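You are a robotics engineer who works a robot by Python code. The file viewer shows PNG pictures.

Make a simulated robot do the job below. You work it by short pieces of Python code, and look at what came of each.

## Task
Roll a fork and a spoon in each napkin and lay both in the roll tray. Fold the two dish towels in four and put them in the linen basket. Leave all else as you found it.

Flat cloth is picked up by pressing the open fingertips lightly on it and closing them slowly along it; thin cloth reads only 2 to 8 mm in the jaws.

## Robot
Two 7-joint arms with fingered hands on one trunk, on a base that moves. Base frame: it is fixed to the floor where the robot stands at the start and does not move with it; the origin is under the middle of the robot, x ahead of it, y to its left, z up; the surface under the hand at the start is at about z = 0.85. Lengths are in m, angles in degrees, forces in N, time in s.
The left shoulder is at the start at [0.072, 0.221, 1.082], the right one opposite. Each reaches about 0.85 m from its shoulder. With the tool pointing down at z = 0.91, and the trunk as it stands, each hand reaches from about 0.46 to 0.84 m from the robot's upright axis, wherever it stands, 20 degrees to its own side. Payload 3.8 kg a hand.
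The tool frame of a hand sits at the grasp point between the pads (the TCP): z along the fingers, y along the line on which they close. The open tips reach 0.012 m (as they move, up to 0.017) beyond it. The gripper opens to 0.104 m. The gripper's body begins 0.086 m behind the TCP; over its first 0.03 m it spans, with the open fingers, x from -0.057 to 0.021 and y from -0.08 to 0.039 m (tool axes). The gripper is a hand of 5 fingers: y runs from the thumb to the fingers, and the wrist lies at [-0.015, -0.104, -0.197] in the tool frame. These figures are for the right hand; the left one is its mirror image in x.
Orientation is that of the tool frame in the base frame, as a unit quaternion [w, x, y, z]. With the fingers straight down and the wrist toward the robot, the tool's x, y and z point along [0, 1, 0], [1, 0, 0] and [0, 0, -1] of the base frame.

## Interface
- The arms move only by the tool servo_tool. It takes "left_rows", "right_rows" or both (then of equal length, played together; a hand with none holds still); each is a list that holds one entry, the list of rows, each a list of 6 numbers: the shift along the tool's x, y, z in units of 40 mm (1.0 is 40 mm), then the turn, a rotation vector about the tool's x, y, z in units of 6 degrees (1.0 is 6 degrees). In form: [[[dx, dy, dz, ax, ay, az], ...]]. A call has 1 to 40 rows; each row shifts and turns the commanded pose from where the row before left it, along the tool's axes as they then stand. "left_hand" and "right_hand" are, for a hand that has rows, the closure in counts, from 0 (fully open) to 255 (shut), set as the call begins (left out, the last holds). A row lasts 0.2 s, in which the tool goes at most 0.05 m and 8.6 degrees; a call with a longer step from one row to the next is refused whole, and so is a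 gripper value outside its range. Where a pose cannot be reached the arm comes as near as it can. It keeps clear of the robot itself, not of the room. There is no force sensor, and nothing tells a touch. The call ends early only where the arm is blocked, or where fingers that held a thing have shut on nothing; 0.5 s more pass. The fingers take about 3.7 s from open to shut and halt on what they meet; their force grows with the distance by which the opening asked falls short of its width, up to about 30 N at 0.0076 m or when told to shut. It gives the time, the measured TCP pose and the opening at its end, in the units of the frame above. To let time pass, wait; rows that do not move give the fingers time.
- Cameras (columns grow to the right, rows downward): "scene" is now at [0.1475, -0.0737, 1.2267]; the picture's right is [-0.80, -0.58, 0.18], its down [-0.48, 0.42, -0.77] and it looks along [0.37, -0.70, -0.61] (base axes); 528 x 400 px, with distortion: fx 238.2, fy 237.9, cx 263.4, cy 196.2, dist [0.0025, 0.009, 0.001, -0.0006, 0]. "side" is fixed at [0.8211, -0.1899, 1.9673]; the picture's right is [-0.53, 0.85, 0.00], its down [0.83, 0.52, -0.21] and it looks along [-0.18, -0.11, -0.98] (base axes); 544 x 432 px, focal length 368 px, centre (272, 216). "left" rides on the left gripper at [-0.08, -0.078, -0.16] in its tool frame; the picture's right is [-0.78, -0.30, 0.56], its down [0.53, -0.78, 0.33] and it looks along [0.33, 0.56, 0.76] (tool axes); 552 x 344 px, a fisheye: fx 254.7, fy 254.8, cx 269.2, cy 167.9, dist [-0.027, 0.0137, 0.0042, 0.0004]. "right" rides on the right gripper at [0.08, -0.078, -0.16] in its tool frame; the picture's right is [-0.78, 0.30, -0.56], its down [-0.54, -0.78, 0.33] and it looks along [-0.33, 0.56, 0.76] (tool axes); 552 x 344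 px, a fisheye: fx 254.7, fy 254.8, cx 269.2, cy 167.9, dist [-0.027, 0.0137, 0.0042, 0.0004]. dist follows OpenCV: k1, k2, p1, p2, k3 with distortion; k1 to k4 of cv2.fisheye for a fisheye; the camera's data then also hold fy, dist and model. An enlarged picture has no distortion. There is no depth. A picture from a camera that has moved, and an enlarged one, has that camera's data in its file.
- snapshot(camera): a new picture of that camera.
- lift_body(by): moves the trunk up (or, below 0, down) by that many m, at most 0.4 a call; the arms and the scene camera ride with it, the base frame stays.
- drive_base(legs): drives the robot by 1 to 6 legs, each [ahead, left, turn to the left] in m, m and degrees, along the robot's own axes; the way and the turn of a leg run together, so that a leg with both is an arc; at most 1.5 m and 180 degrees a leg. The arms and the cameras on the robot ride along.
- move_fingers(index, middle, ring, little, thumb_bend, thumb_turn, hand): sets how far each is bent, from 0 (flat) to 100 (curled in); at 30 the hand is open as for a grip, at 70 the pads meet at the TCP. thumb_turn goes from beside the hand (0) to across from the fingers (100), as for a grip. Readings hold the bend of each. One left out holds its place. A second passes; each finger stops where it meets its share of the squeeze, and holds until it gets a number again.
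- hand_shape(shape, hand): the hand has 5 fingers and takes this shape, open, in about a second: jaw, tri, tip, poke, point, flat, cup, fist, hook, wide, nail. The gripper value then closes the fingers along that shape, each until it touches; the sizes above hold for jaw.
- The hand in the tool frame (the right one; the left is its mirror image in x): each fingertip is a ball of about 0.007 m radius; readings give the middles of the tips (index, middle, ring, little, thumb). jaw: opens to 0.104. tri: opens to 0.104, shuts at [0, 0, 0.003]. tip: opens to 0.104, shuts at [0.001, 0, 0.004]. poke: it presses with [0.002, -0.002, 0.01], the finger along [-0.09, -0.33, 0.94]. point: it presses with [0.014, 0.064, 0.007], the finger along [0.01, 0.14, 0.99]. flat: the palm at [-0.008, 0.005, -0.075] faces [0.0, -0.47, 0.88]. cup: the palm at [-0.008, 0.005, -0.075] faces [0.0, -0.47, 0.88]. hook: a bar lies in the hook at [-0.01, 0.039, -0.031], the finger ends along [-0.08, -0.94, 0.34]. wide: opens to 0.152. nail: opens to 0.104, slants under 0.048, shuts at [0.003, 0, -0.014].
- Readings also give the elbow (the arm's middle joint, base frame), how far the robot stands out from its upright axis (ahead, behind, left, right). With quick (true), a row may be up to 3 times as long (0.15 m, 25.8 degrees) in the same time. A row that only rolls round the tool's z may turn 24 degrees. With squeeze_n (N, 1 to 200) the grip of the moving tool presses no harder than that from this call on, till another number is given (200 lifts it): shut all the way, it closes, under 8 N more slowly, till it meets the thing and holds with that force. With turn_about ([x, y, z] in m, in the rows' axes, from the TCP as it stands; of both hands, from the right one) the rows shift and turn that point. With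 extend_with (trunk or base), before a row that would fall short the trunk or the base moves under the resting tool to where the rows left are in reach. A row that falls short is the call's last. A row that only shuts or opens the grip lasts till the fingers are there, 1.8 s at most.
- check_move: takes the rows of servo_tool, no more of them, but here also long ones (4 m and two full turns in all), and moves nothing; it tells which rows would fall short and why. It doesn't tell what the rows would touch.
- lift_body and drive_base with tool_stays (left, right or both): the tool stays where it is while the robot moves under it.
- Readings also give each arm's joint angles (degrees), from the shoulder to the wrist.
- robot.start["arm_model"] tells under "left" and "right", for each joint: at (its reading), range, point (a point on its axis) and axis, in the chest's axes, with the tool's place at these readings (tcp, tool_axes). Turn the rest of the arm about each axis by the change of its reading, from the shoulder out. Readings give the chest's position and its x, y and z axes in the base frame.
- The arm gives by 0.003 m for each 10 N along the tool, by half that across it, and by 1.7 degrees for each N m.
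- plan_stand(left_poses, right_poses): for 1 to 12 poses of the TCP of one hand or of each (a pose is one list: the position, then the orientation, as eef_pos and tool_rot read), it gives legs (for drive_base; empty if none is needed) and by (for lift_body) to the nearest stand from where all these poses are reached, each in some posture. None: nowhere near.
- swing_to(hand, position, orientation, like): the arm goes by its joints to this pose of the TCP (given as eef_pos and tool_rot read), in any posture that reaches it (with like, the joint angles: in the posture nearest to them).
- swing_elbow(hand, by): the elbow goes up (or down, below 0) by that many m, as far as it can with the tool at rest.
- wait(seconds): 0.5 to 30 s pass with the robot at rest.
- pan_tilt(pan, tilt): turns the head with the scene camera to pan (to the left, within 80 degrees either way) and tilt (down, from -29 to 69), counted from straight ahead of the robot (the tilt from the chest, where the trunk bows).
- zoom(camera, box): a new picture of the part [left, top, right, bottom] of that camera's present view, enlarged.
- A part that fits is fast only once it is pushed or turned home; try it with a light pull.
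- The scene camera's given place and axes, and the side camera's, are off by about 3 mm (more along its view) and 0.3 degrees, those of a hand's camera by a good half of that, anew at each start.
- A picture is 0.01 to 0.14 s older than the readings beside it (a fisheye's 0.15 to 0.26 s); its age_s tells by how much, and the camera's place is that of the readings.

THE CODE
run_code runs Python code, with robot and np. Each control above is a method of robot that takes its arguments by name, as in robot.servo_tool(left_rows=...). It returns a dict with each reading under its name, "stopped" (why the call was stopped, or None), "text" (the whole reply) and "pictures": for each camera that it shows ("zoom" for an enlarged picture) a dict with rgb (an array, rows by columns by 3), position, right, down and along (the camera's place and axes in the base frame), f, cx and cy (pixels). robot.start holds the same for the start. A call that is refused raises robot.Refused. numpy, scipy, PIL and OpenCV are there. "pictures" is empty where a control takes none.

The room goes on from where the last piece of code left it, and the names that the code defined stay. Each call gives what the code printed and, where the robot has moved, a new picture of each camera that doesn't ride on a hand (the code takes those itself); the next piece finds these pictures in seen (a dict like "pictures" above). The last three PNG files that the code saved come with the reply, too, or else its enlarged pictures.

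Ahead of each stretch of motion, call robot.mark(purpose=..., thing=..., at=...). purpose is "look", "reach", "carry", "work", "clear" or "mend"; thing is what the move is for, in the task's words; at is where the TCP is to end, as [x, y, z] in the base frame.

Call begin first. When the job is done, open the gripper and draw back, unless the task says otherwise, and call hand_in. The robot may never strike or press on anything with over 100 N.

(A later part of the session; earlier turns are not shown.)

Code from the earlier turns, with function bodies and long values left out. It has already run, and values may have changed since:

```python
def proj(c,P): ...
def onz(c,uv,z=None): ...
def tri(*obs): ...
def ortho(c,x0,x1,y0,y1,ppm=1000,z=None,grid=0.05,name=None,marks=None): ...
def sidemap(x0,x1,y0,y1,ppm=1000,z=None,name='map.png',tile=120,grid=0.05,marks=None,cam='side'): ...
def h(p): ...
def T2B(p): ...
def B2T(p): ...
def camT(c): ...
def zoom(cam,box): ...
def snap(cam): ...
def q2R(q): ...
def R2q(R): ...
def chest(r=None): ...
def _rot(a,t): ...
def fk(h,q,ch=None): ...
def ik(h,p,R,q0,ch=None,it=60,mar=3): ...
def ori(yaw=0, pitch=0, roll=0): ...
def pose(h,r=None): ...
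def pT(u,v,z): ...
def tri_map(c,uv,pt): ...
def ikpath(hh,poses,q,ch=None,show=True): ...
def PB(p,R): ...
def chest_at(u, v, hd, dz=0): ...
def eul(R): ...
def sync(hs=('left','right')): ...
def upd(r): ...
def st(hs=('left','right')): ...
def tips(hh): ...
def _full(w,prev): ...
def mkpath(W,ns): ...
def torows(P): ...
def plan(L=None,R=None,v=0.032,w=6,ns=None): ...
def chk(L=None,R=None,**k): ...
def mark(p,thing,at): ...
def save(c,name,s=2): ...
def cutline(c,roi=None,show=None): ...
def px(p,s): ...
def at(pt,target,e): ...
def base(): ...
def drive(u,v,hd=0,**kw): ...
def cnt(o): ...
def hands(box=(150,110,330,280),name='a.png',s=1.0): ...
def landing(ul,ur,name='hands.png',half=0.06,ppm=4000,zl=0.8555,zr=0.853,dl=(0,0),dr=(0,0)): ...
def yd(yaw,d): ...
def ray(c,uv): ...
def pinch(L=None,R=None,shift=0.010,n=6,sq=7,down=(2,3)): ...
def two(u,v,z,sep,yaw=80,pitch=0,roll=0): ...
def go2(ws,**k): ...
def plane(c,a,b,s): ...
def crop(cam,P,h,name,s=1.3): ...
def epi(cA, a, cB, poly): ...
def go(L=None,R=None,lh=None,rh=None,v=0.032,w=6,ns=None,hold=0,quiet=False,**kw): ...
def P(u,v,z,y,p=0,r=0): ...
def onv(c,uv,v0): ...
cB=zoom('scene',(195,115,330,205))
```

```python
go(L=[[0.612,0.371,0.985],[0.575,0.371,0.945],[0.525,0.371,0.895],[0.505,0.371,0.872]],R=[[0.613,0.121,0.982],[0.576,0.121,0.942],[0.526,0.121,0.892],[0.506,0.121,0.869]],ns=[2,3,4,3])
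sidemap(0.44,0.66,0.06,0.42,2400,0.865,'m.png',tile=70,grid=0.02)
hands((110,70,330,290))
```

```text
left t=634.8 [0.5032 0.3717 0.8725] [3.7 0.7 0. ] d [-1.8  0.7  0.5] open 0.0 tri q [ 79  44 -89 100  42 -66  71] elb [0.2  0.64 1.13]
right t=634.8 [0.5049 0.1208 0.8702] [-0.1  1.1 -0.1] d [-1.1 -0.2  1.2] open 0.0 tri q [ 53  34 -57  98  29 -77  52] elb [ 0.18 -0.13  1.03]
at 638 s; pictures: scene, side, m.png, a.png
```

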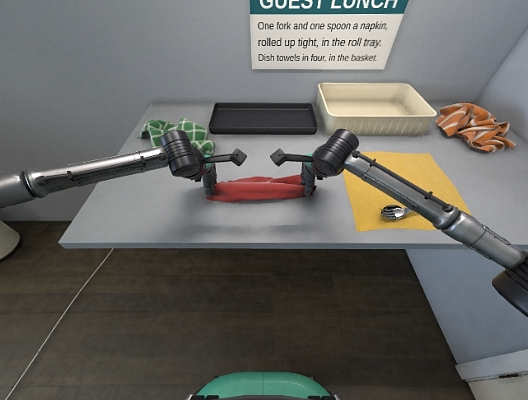

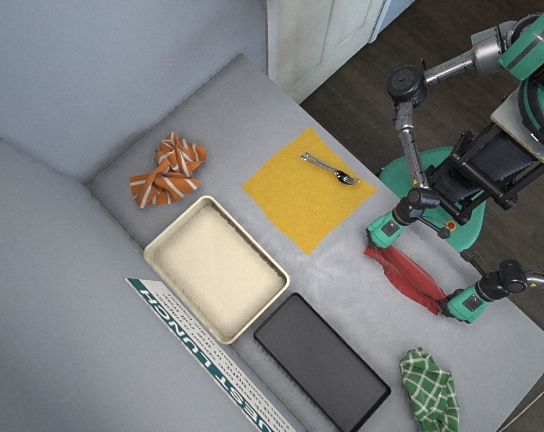

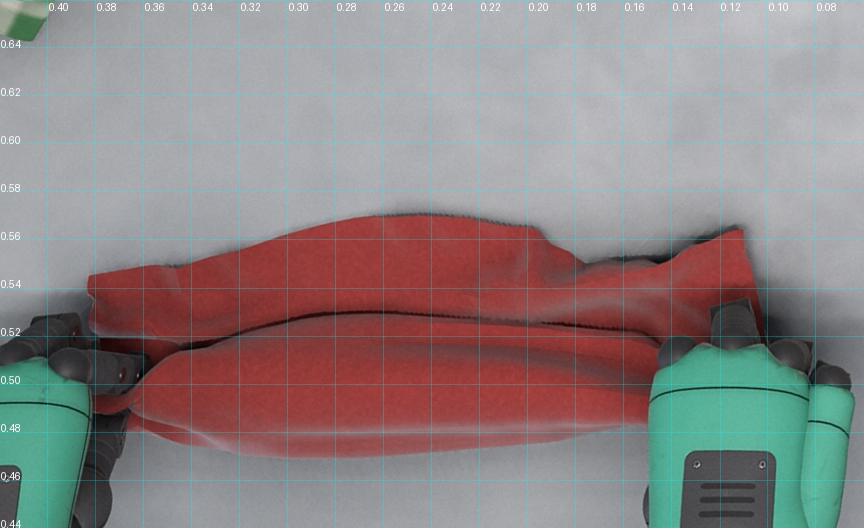

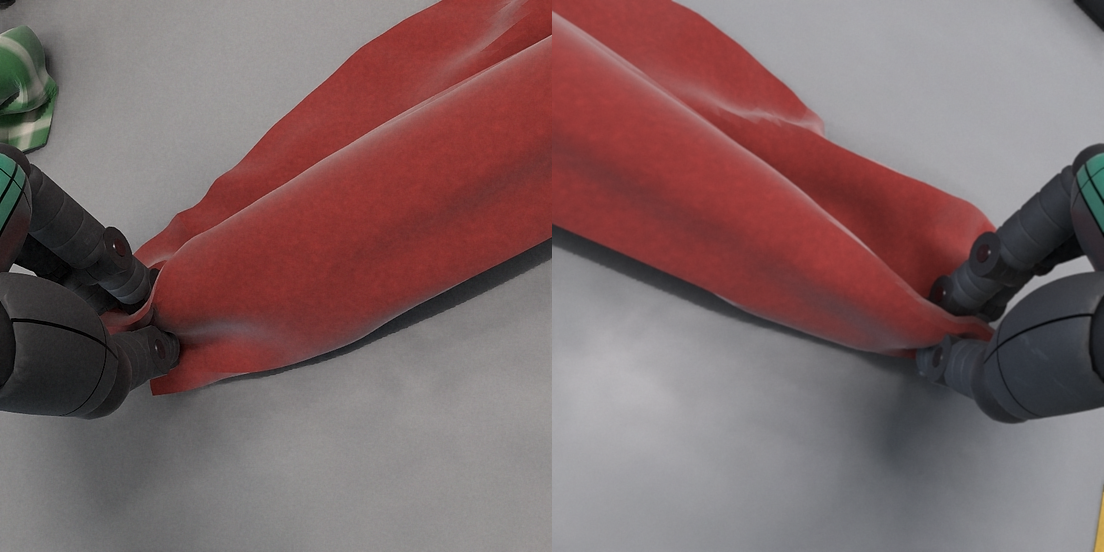

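```python
go(L=[[0.489,0.371,0.870,4,3]],R=[[0.49,0.121,0.867,0,3]],ns=[3])
mark('clear','red roll',[0.52,0.11,0.905])
go(L=[[0.489,0.371,0.870],[0.491,0.376,0.89],[0.52,0.40,0.912,-22,0]],R=[[0.49,0.121,0.867],[0.492,0.117,0.887],[0.522,0.095,0.91,20,0]],lh=cnt(0.03),rh=cnt(0.03),ns=[6,3,4])
sidemap(0.43,0.62,0.06,0.42,2600,0.863,'m.png',tile=70,grid=0.02)
hands((60,60,330,290))
cB=zoom('scene',(195,160,330,225));save(cB,'b.png',1.8)
```

```text
left t=639.5 [0.4881 0.3718 0.8707] [3.7 3.  0.2] d [-0.9  0.8  0.7] open 0.0 tri q [ 78  45 -89 102  44 -68  70] elb [0.2  0.64 1.13]
right t=639.5 [0.4893 0.1206 0.8681] [-0.1  3.   0.1] d [-0.7 -0.4  1.1] open 0.0 tri q [ 52  35 -56 101  30 -79  52] elb [ 0.18 -0.14  1.03]
left t=643.5 [0.5186 0.4008 0.9129] [-22.1   0.2   0.1] d [-1.4  0.8  0.9] open 0.0313 tri q [ 83  52 -87  97  63 -51  31] elb [0.18 0.67 1.15]
right t=643.5 [0.5214 0.0942 0.9113] [20.1 -0.1 -0.1] d [-0.6 -0.8  1.3] open 0.0304 tri q [ 57  41 -53  97  47 -67  25] elb [ 0.17 -0.16  1.06]
at 644 s; pictures: scene, side, m.png, a.png, b.png
```

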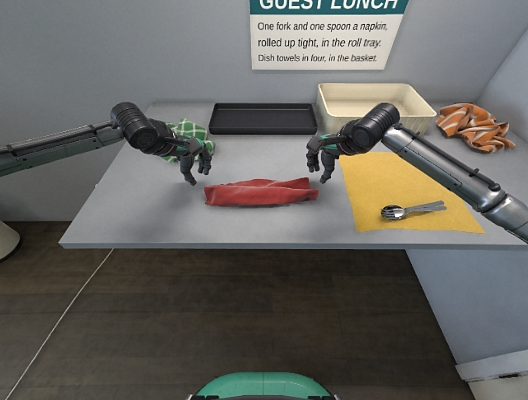

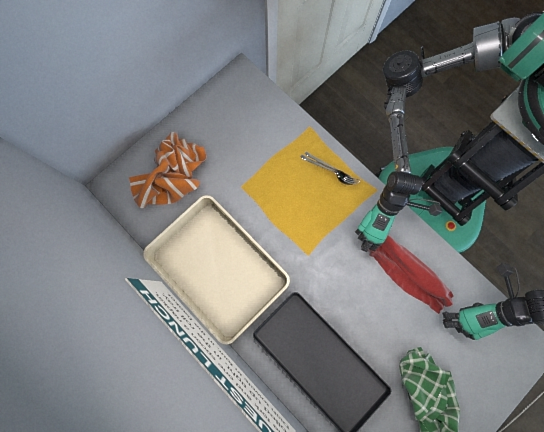

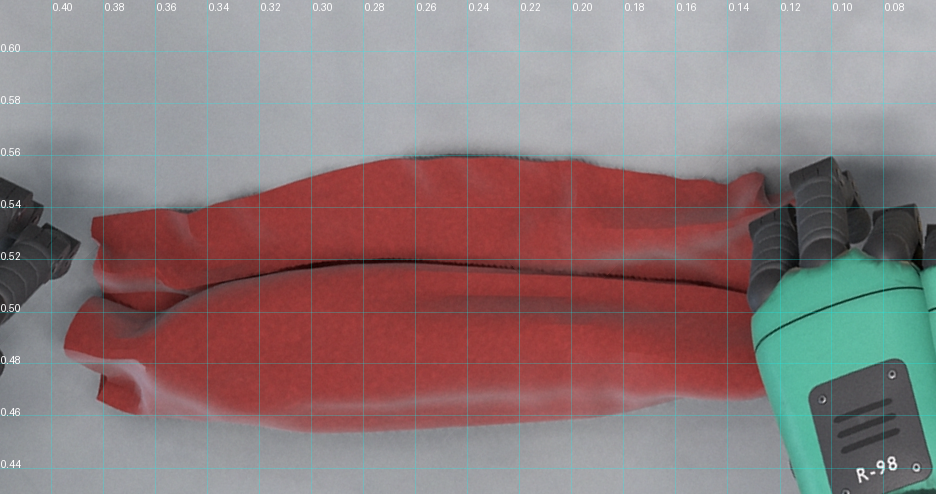

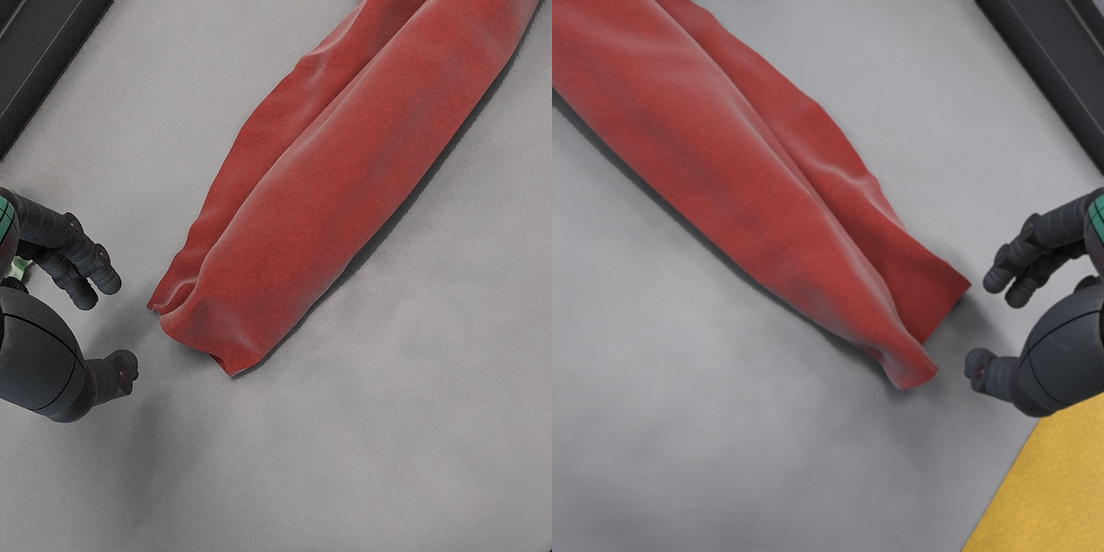

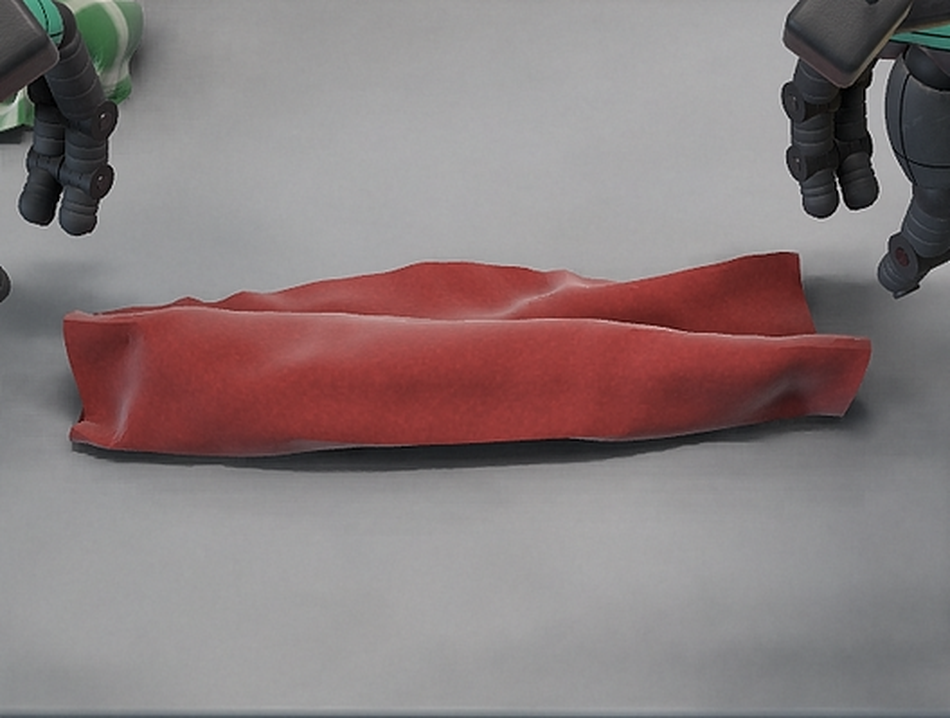

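```python
cr=zoom('right',(220,130,320,240));save(cr,'a.png',1.5)
cB=zoom('scene',(285,168,325,205));save(cB,'b.png',1.5)
cl=zoom('left',(215,140,315,250));save(cl,'c.png',1.5)
```

```text
at 644 s; pictures: a.png, b.png, c.png
```

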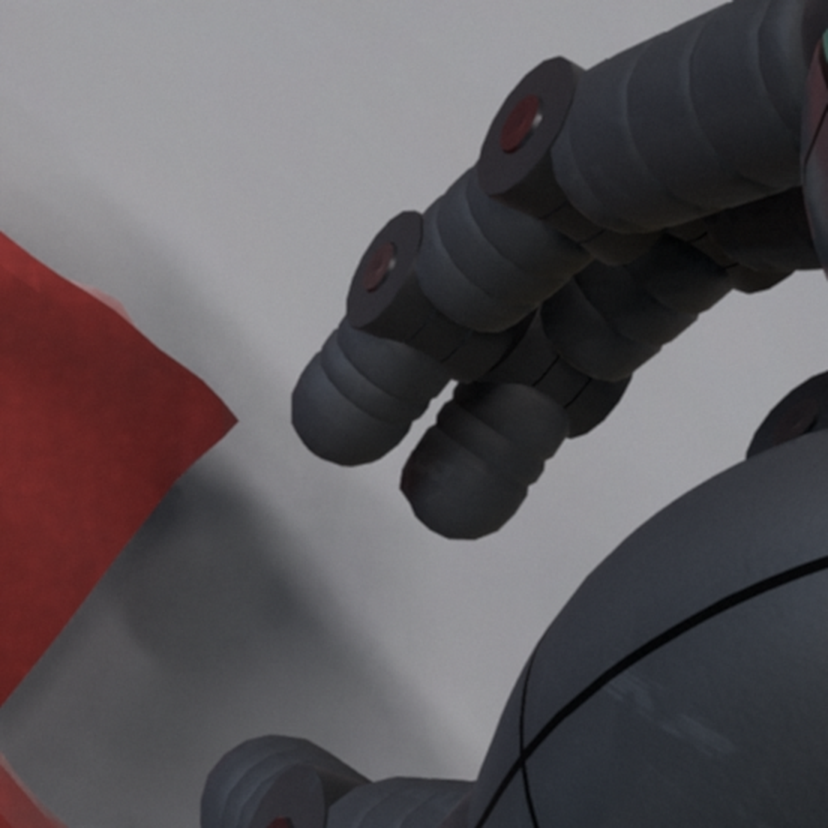

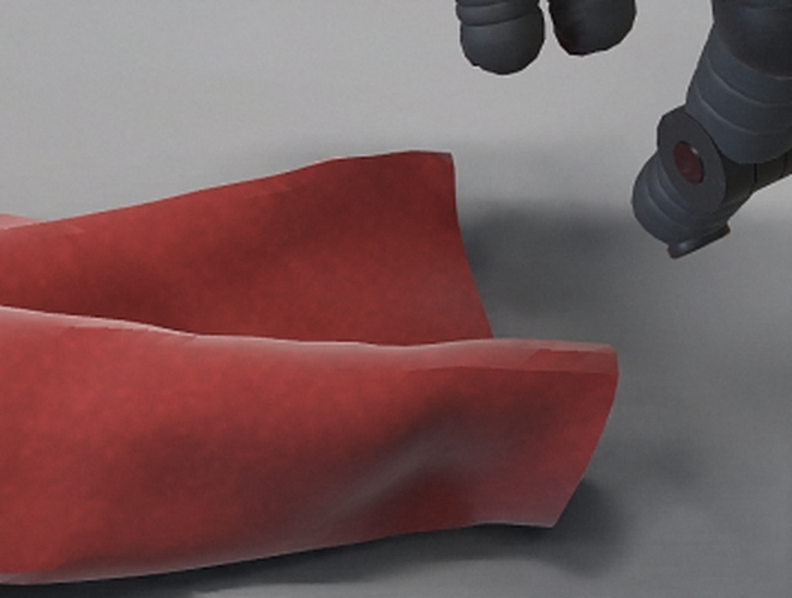

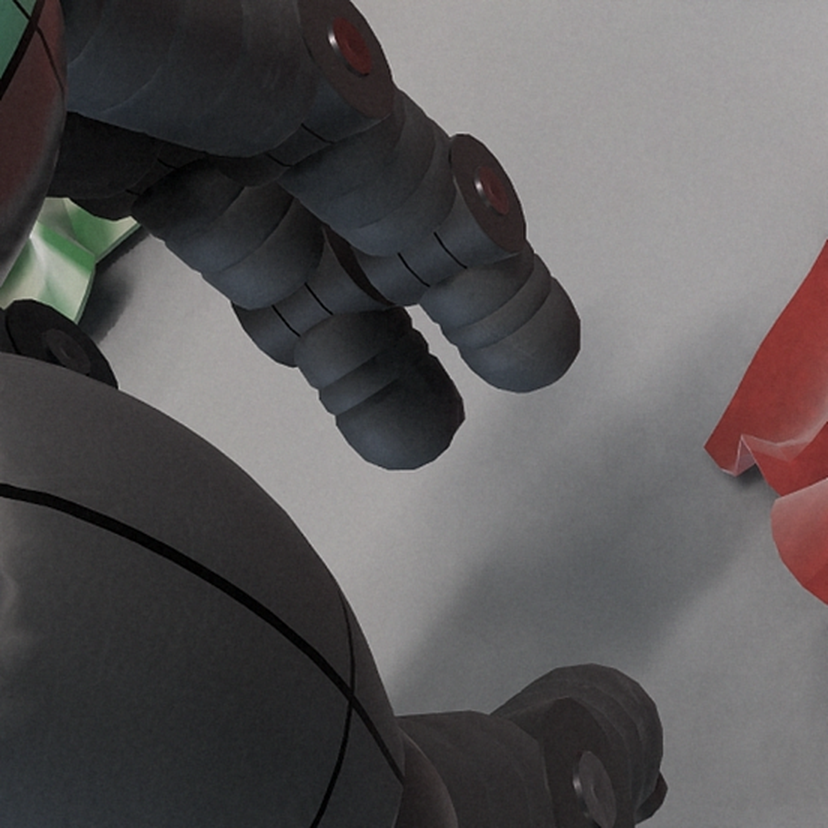

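```python
print('corner',tri((cr,px((238,421),1.5)),(cB,px((452,154),1.5))))
print('pleat',tri((cr,px((122,308),1.5)),(cB,px((335,160),1.5))))
cr2=zoom('right',(150,130,300,290));save(cr2,'a.png',1.5)
for q,z in [((552,526),0.860),((615,348),0.885),((300,558),0.86)]: print(q,onz(cB,px(q,1.5),z).round(4))
```

```text
corner (array([0.54272081, 0.11273336, 0.88189233]), array([0.0031, 0.0031]))
pleat (array([0.5370859 , 0.13305113, 0.88637844]), array([0.0027, 0.0027]))
(552, 526) [0.4774 0.0989 0.86  ]
(615, 348) [0.4932 0.0905 0.885 ]
(300, 558) [0.4706 0.1402 0.86  ]
at 644 s; pictures: a.png
```

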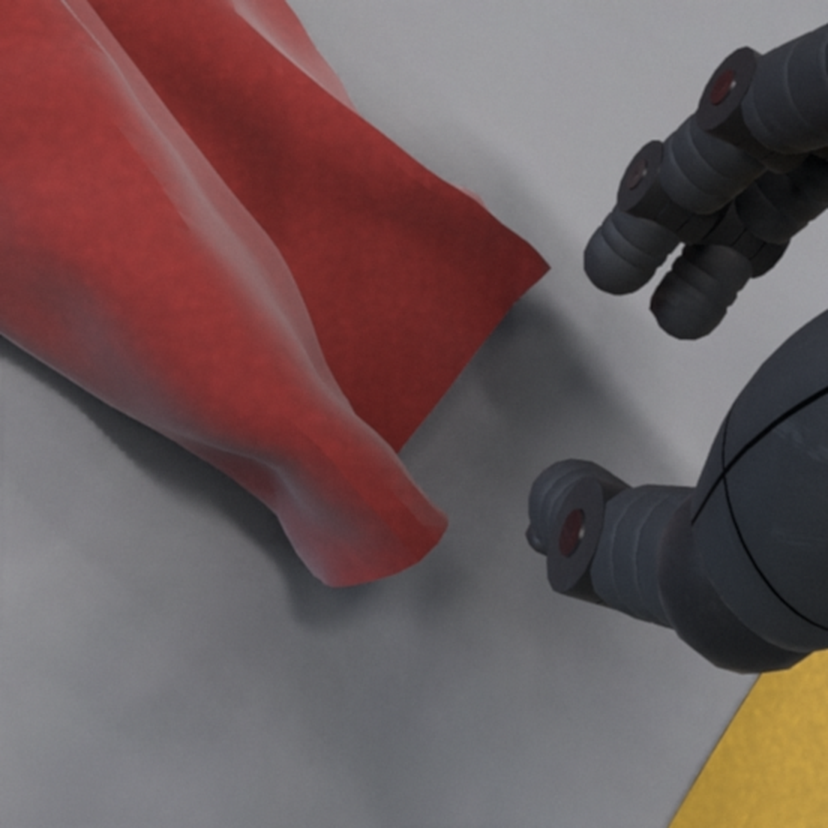

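```python
cA=zoom('side',(425,288,465,320));save(cA,'a.png',1.5)
cl2=zoom('left',(285,140,355,230));save(cl2,'c.png',1.5)
```

```text
at 644 s; pictures: a.png, c.png
```

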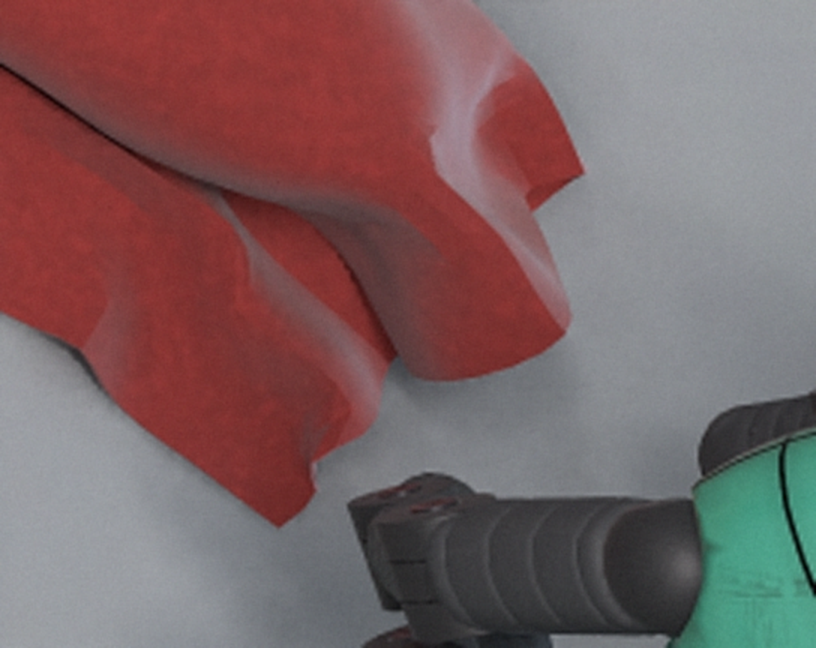

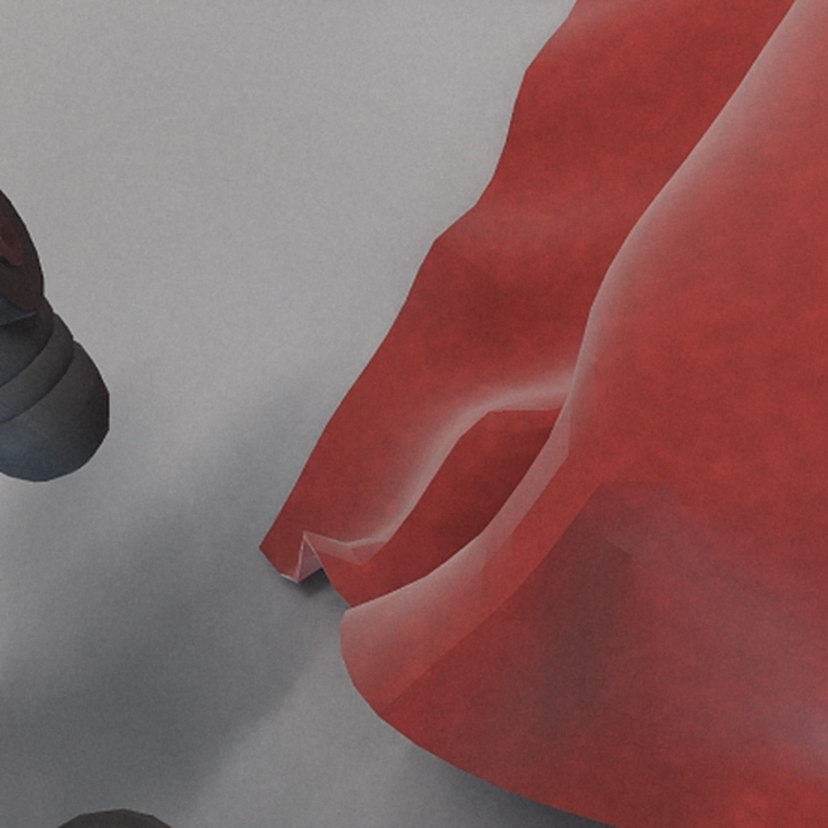

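```python
print('left corner',tri((cA,px((280,526),1.5)),(cl2,px((260,548),1.5))))
mark('reach','tail of the red roll',[0.523,0.364,0.865])
go(L=[[0.524,0.38,0.905,-55,0,0],[0.524,0.364,0.89,-78,-0.5,0]],R=[[0.517,0.11,0.908,8,0,0],[0.513,0.123,0.903,0,0,0]],lh=cnt(0.024),rh=cnt(0.086),ns=[5,5],hold=1)
print(tips('left')[[0,1,4]].round(4),tips('right')[[0,1,4]].round(4))
landing(1,1,zl=0.857,zr=0.868)
```

```text
left corner (array([0.53489076, 0.38489288, 0.85930616]), array([0.0007, 0.0007]))
left t=646.2 [0.5227 0.365  0.89  ] [-78.1  -0.7   0.1] d [-1.3  1.   0. ] open 0.0235 tri q [ 78  38 -79  69 108 -62 -58] elb [0.22 0.61 1.12]
right t=646.2 [0.5121 0.1225 0.9037] [ 0.2  0.1 -0.1] d [-0.9 -0.5  0.7] open 0.0861 tri q [ 56  34 -55  99  30 -80  51] elb [ 0.19 -0.13  1.04]
[[0.517  0.3444 0.8864]
 [0.5343 0.3484 0.8863]
 [0.5185 0.3845 0.8863]] [[0.5615 0.1301 0.8996]
 [0.5621 0.1146 0.8999]
 [0.4613 0.1224 0.9013]]
at 646 s; pictures: scene, side, hands.png
```

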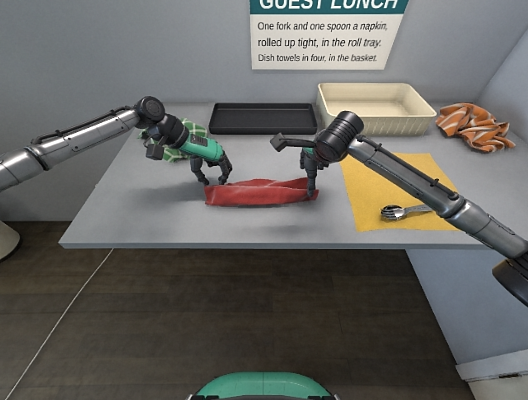

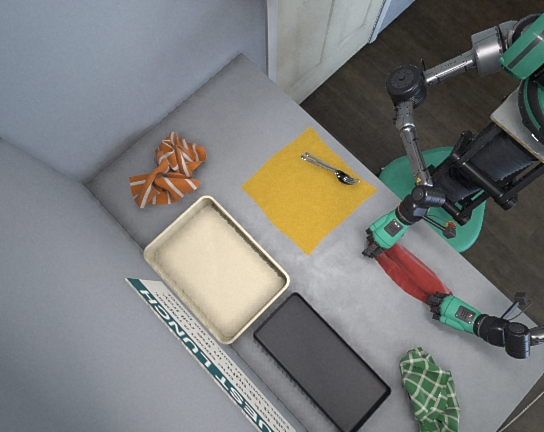

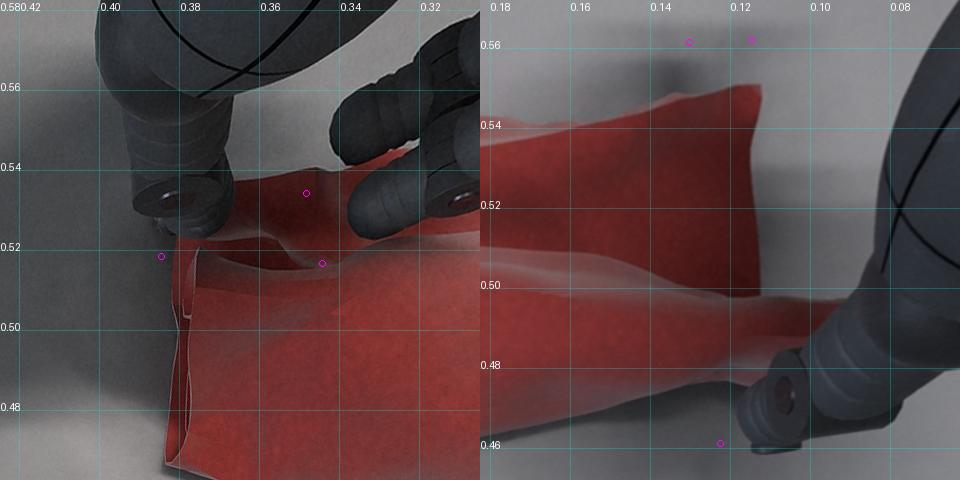

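```python
go(L=[[0.527,0.358,0.873],[0.527,0.358,0.865]],R=[[0.514,0.123,0.874],[0.514,0.123,0.8635]],ns=[3,2])
go(L=[[0.528,0.354],[]],R=[[0.503,0.123],[0.501,0.123]],lh=255,rh=cnt(0.05),squeeze_n=7,ns=[6,2])
mark('work','red napkin: tail over the roll',[0.472,0.366,0.893])
go(L=[[0.525,0.357,0.876,-78,0,0],[0.516,0.362,0.895,-78,0,12]],R=[[0.497,0.123],[0.495,0.123]],lh=255,rh=cnt(0.03),squeeze_n=12,ns=[3,3])
hands((110,70,330,290))
cB=zoom('scene',(195,155,330,225));save(cB,'b.png',1.8)
```

```text
left t=647.8 [0.526  0.3581 0.8674] [-78.1  -0.7   0.1] d [-1.   0.1  2.4] open 0.0237 tri q [ 75  35 -78  66 107 -60 -59] elb [0.22 0.6  1.11]
right t=647.8 [0.5124 0.1233 0.8649] [ 0.2  0.2 -0. ] d [-1.6  0.3  1.4] open 0.0861 tri q [ 52  33 -57  96  27 -75  52] elb [ 0.18 -0.13  1.03]
left t=650.0 [0.5275 0.354  0.868 ] [-78.   -0.7   0.2] d [-0.5 -0.   3. ] open 0.0 tri q [ 76  35 -78  65 107 -60 -59] elb [0.22 0.6  1.11]
right t=650.0 [0.4996 0.1222 0.8646] [ 0.2 -0.  -0.2] d [-1.4 -0.8  1.1] open 0.0502 tri q [ 52  35 -58 100  27 -76  53] elb [ 0.18 -0.14  1.03]
left t=651.9 [0.5147 0.3625 0.8955] [-77.9   0.   12.1] d [-1.3  0.5  0.5] open 0.0 tri q [ 78  46 -82  85  97 -50 -50] elb [0.2  0.64 1.13]
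right t=651.9 [0.4944 0.1228 0.865 ] [ 0.2  0.2 -0. ] d [-0.6 -0.2  1.5] open 0.0231 tri q [ 52  36 -58 101  27 -76  54] elb [ 0.17 -0.14  1.03]
at 653 s; pictures: scene, side, a.png, b.png
```

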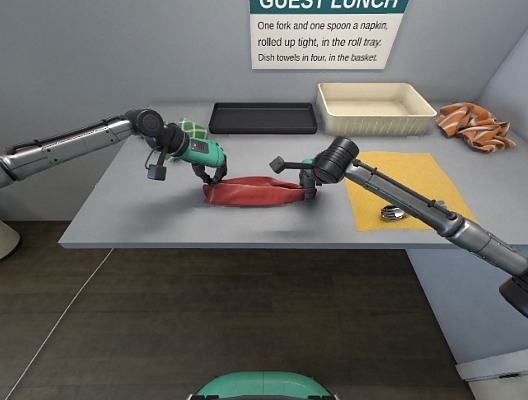

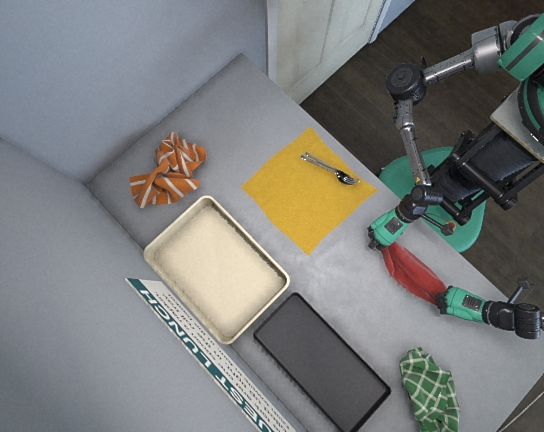

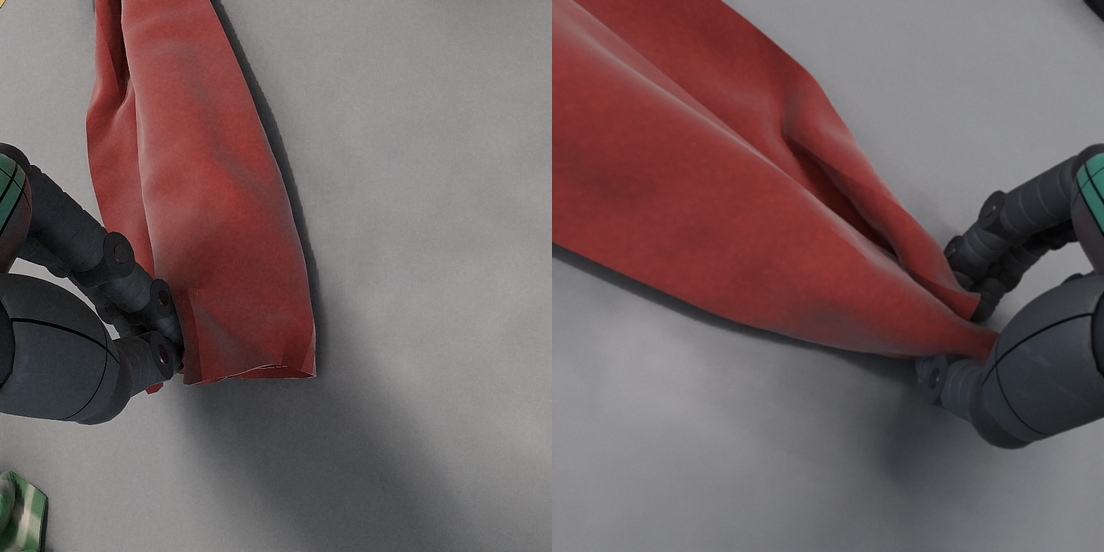

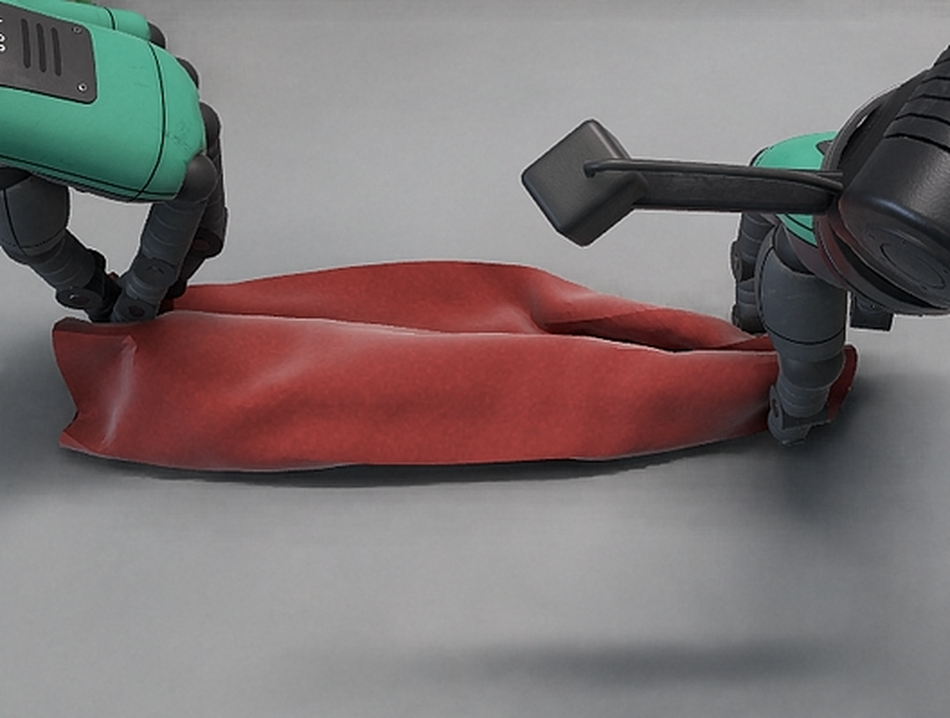

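```python
sidemap(0.43,0.60,0.08,0.40,2900,0.872,'m.png',tile=60,grid=0.02)
cr=zoom('right',(200,110,320,240));save(cr,'a.png',1.5)
```

```text
at 653 s; pictures: m.png, a.png
```

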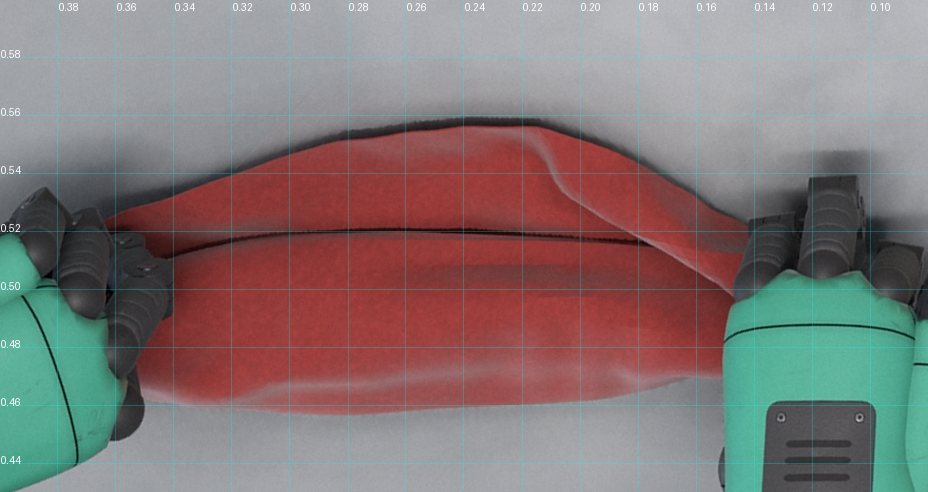

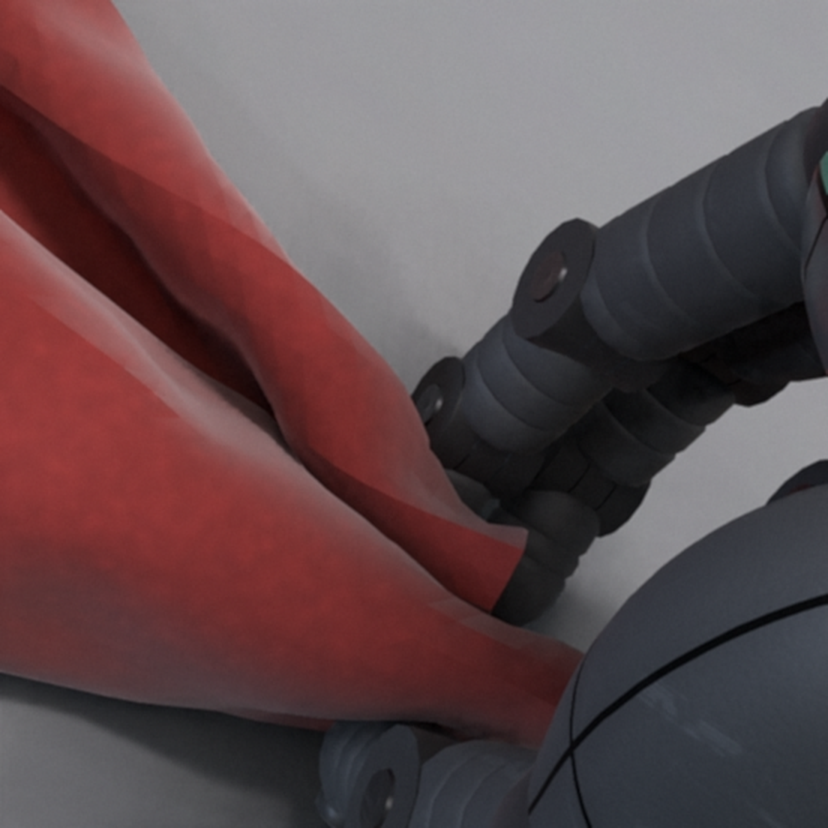

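```python
go(L=[[0.497,0.367,0.905,-78,0,26],[0.474,0.369,0.897,-78,0,40]],R=[[0.490,0.122],[0.486,0.122]],lh=255,rh=255,squeeze_n=10,ns=[3,3],hold=1)
sidemap(0.43,0.60,0.08,0.40,2900,0.872,'m.png',tile=60,grid=0.02)
hands((110,70,330,290))
cB=zoom('scene',(195,155,330,225));save(cB,'b.png',1.8)
```

```text
left t=654.6 [0.4728 0.3698 0.8968] [-77.9  -0.3  40. ] d [-1.2  0.8 -0.2] open 0.0 tri q [ 70  61 -84 116  45 -32 -20] elb [0.13 0.7  1.12]
right t=654.6 [0.4852 0.1221 0.8645] [ 0.2  0.2 -0. ] d [-0.8  0.1  1. ] open 0.0061 tri q [ 51  37 -58 104  27 -77  55] elb [ 0.17 -0.14  1.03]
at 655 s; pictures: scene, side, m.png, a.png, b.png
```

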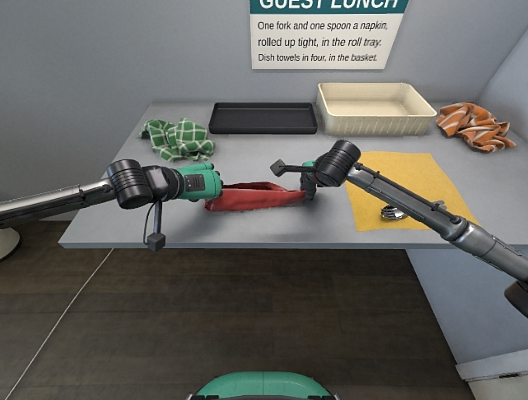

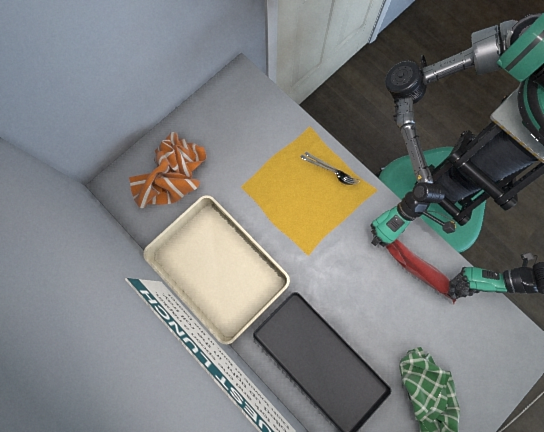

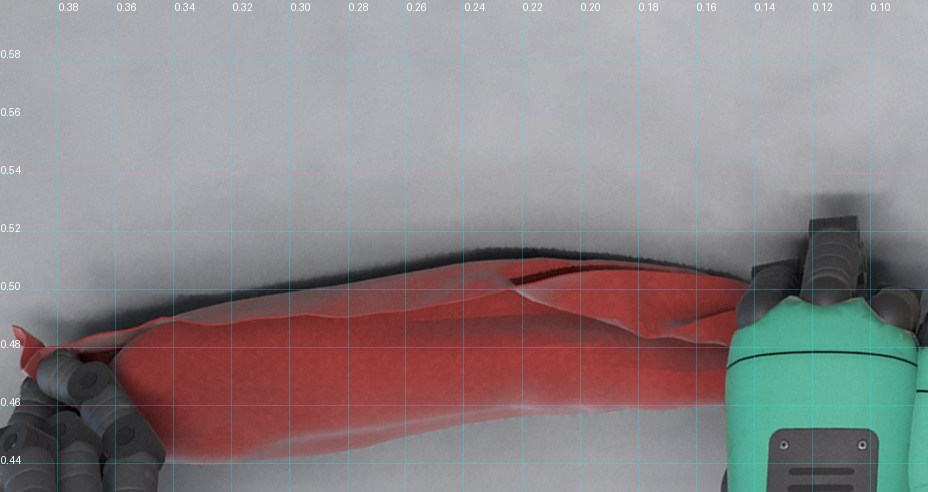

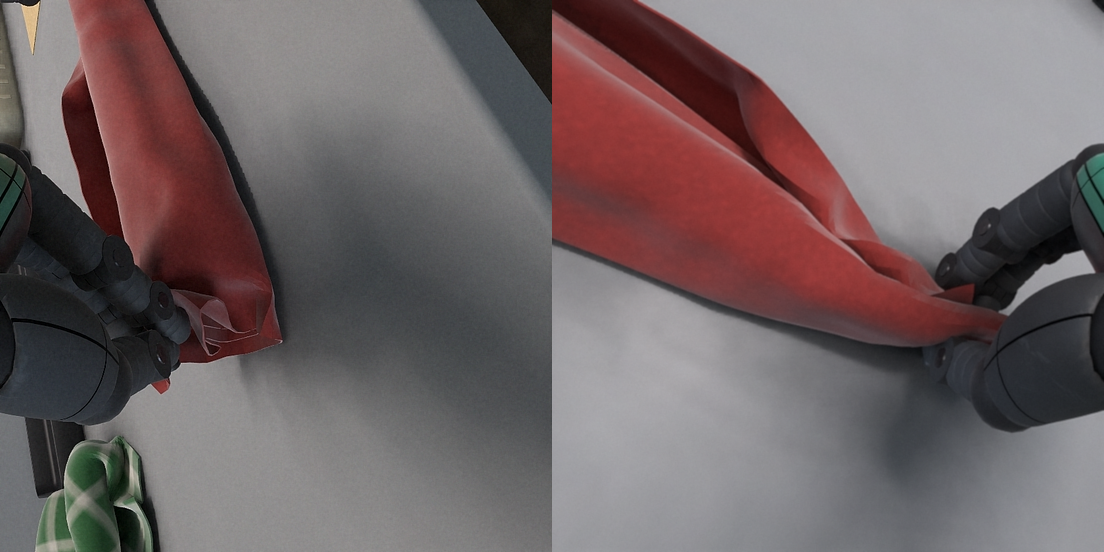

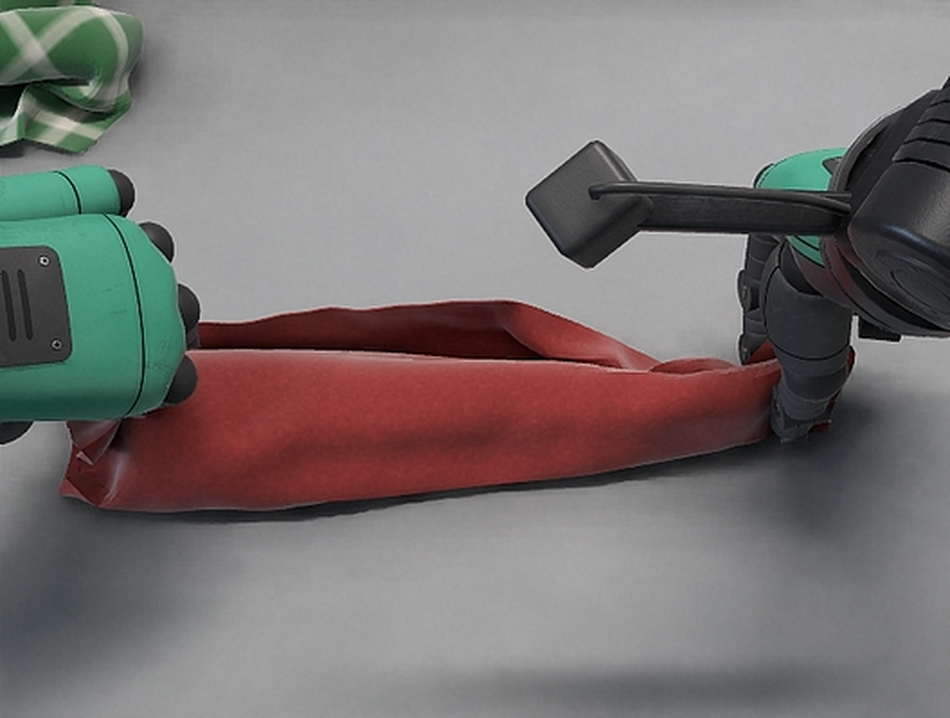

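```python
go(L=[[0.467,0.371,0.884,-76,0,34],[0.466,0.371,0.874,-75,0,25]],ns=[2,3])
mark('reach','left end of the red roll',[0.475,0.37,0.865])
go(L=[[0.466,0.371,0.876,-75,0,25],[0.462,0.378,0.903,-60,0,18],[0.474,0.374,0.915,0,0,0]],lh=cnt(0.022),ns=[4,3,9])
sidemap(0.42,0.58,0.12,0.42,2900,0.872,'m.png',tile=60,grid=0.02)
cl=zoom('left',(230,90,400,260));save(cl,'c.png',1.5)
cB=zoom('scene',(195,155,330,225));save(cB,'b.png',1.8)
```

```text
left t=656.5 [0.465  0.3713 0.875 ] [-75.1  -0.1  25. ] d [-1.   0.3  1. ] open 0.0 tri q [ 74  58 -87 108  68 -36 -29] elb [0.15 0.69 1.13]
left t=661.1 [0.4726 0.3747 0.916 ] [ 0.2 -0.3 -0.1] d [-1.4  0.7  1. ] open 0.0231 tri q [ 73  50 -78 111  42 -72  65] elb [0.18 0.66 1.12]
at 661 s; pictures: scene, side, m.png, c.png, b.png
```

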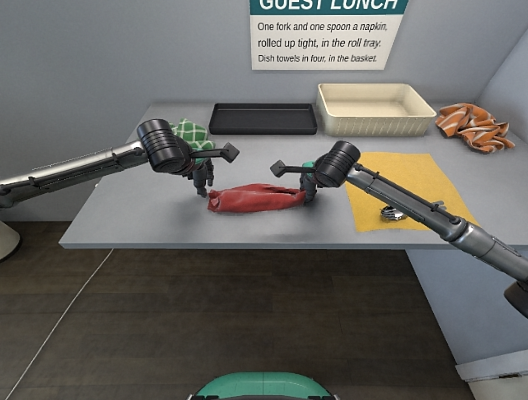

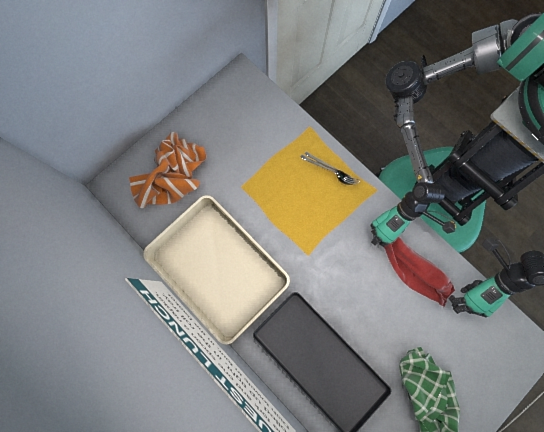

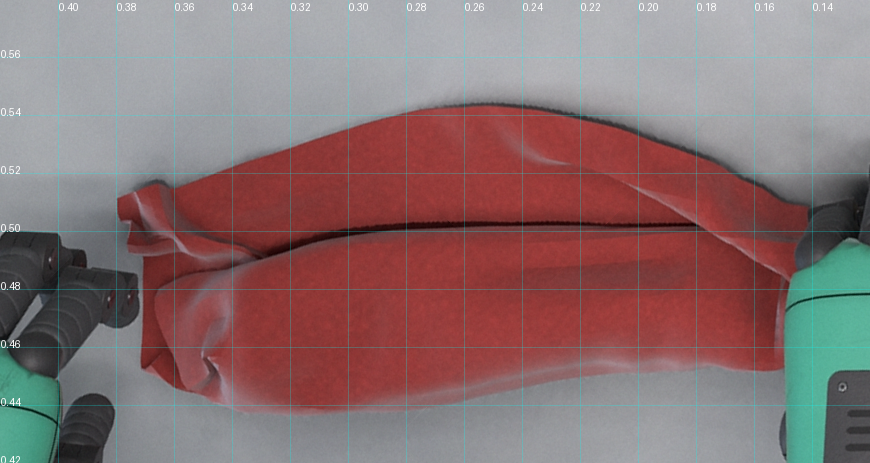

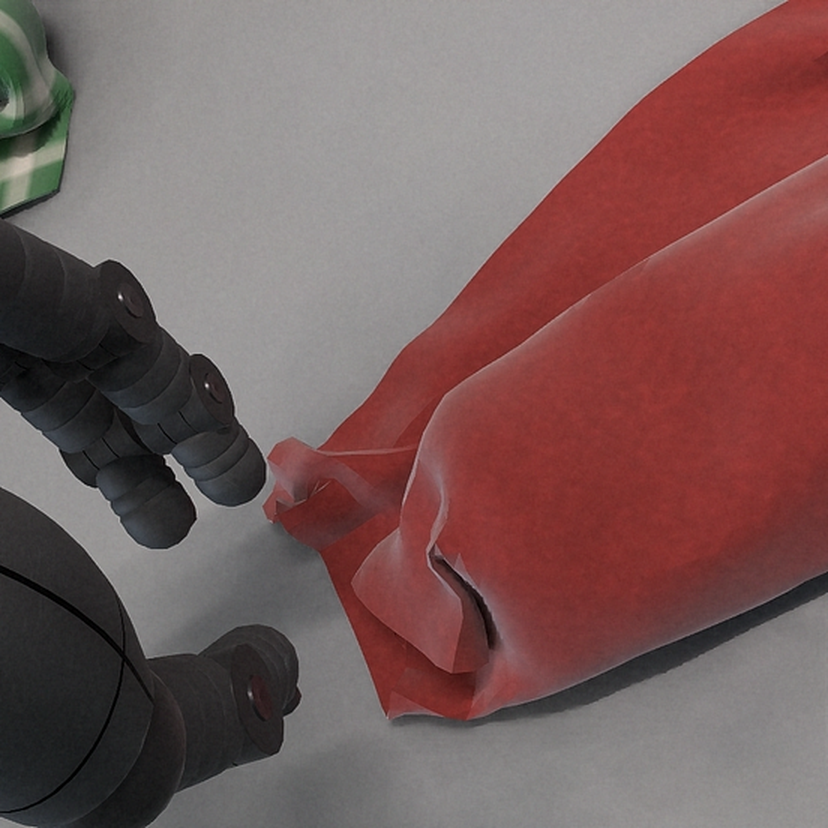

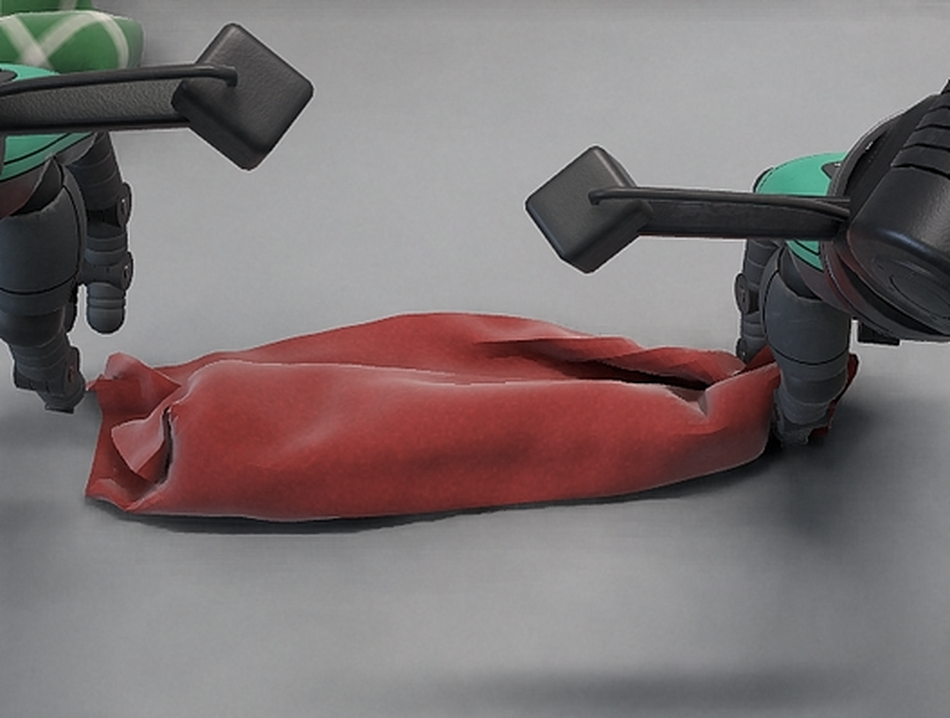

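```python
print('bump',tri((cl,px((447,398),1.5)),(cB,px((213,366),1.5))))
print('wad tip',tri((cl,px((352,583),1.5)),(cB,px((112,433),1.5))))
print('near corner',tri((cl,px((390,716),1.5)),(cB,px((86,493),1.5))))
print('tail corner',tri((cl,px((288,440),1.5)),(cB,px((118,354),1.5))))
print('wad',tri((cl,px((455,672),1.5)),(cB,px((140,477),1.5))))
cr=zoom('right',(180,110,320,250));save(cr,'a.png',1.5)
st()
```

```text
bump (array([0.54868344, 0.33753901, 0.77673569]), array([0.0066, 0.0066]))
wad tip (array([0.51013646, 0.38750318, 0.77393978]), array([0.0093, 0.0093]))
near corner (array([0.46984975, 0.39295568, 0.77693805]), array([0.0081, 0.0081]))
tail corner (array([0.56619834, 0.39099495, 0.77092045]), array([0.0078, 0.0078]))
wad (array([0.46979056, 0.3660659 , 0.7890147 ]), array([0.0088, 0.0088]))
left t=661.1 [0.4726 0.3747 0.916 ] [ 0.2 -0.3 -0.1] d [-1.4  0.7  1. ] open 0.0231 tri q [ 73  50 -78 111  42 -72  65] elb [0.18 0.66 1.12]
right t=661.1 [0.4851 0.122  0.8646] [ 0.2  0.2 -0. ] d [-0.9 -0.   1.1] open 0.0046 tri q [ 50  37 -58 103  27 -77  55] elb [ 0.17 -0.14  1.03]
at 661 s; pictures: a.png
```

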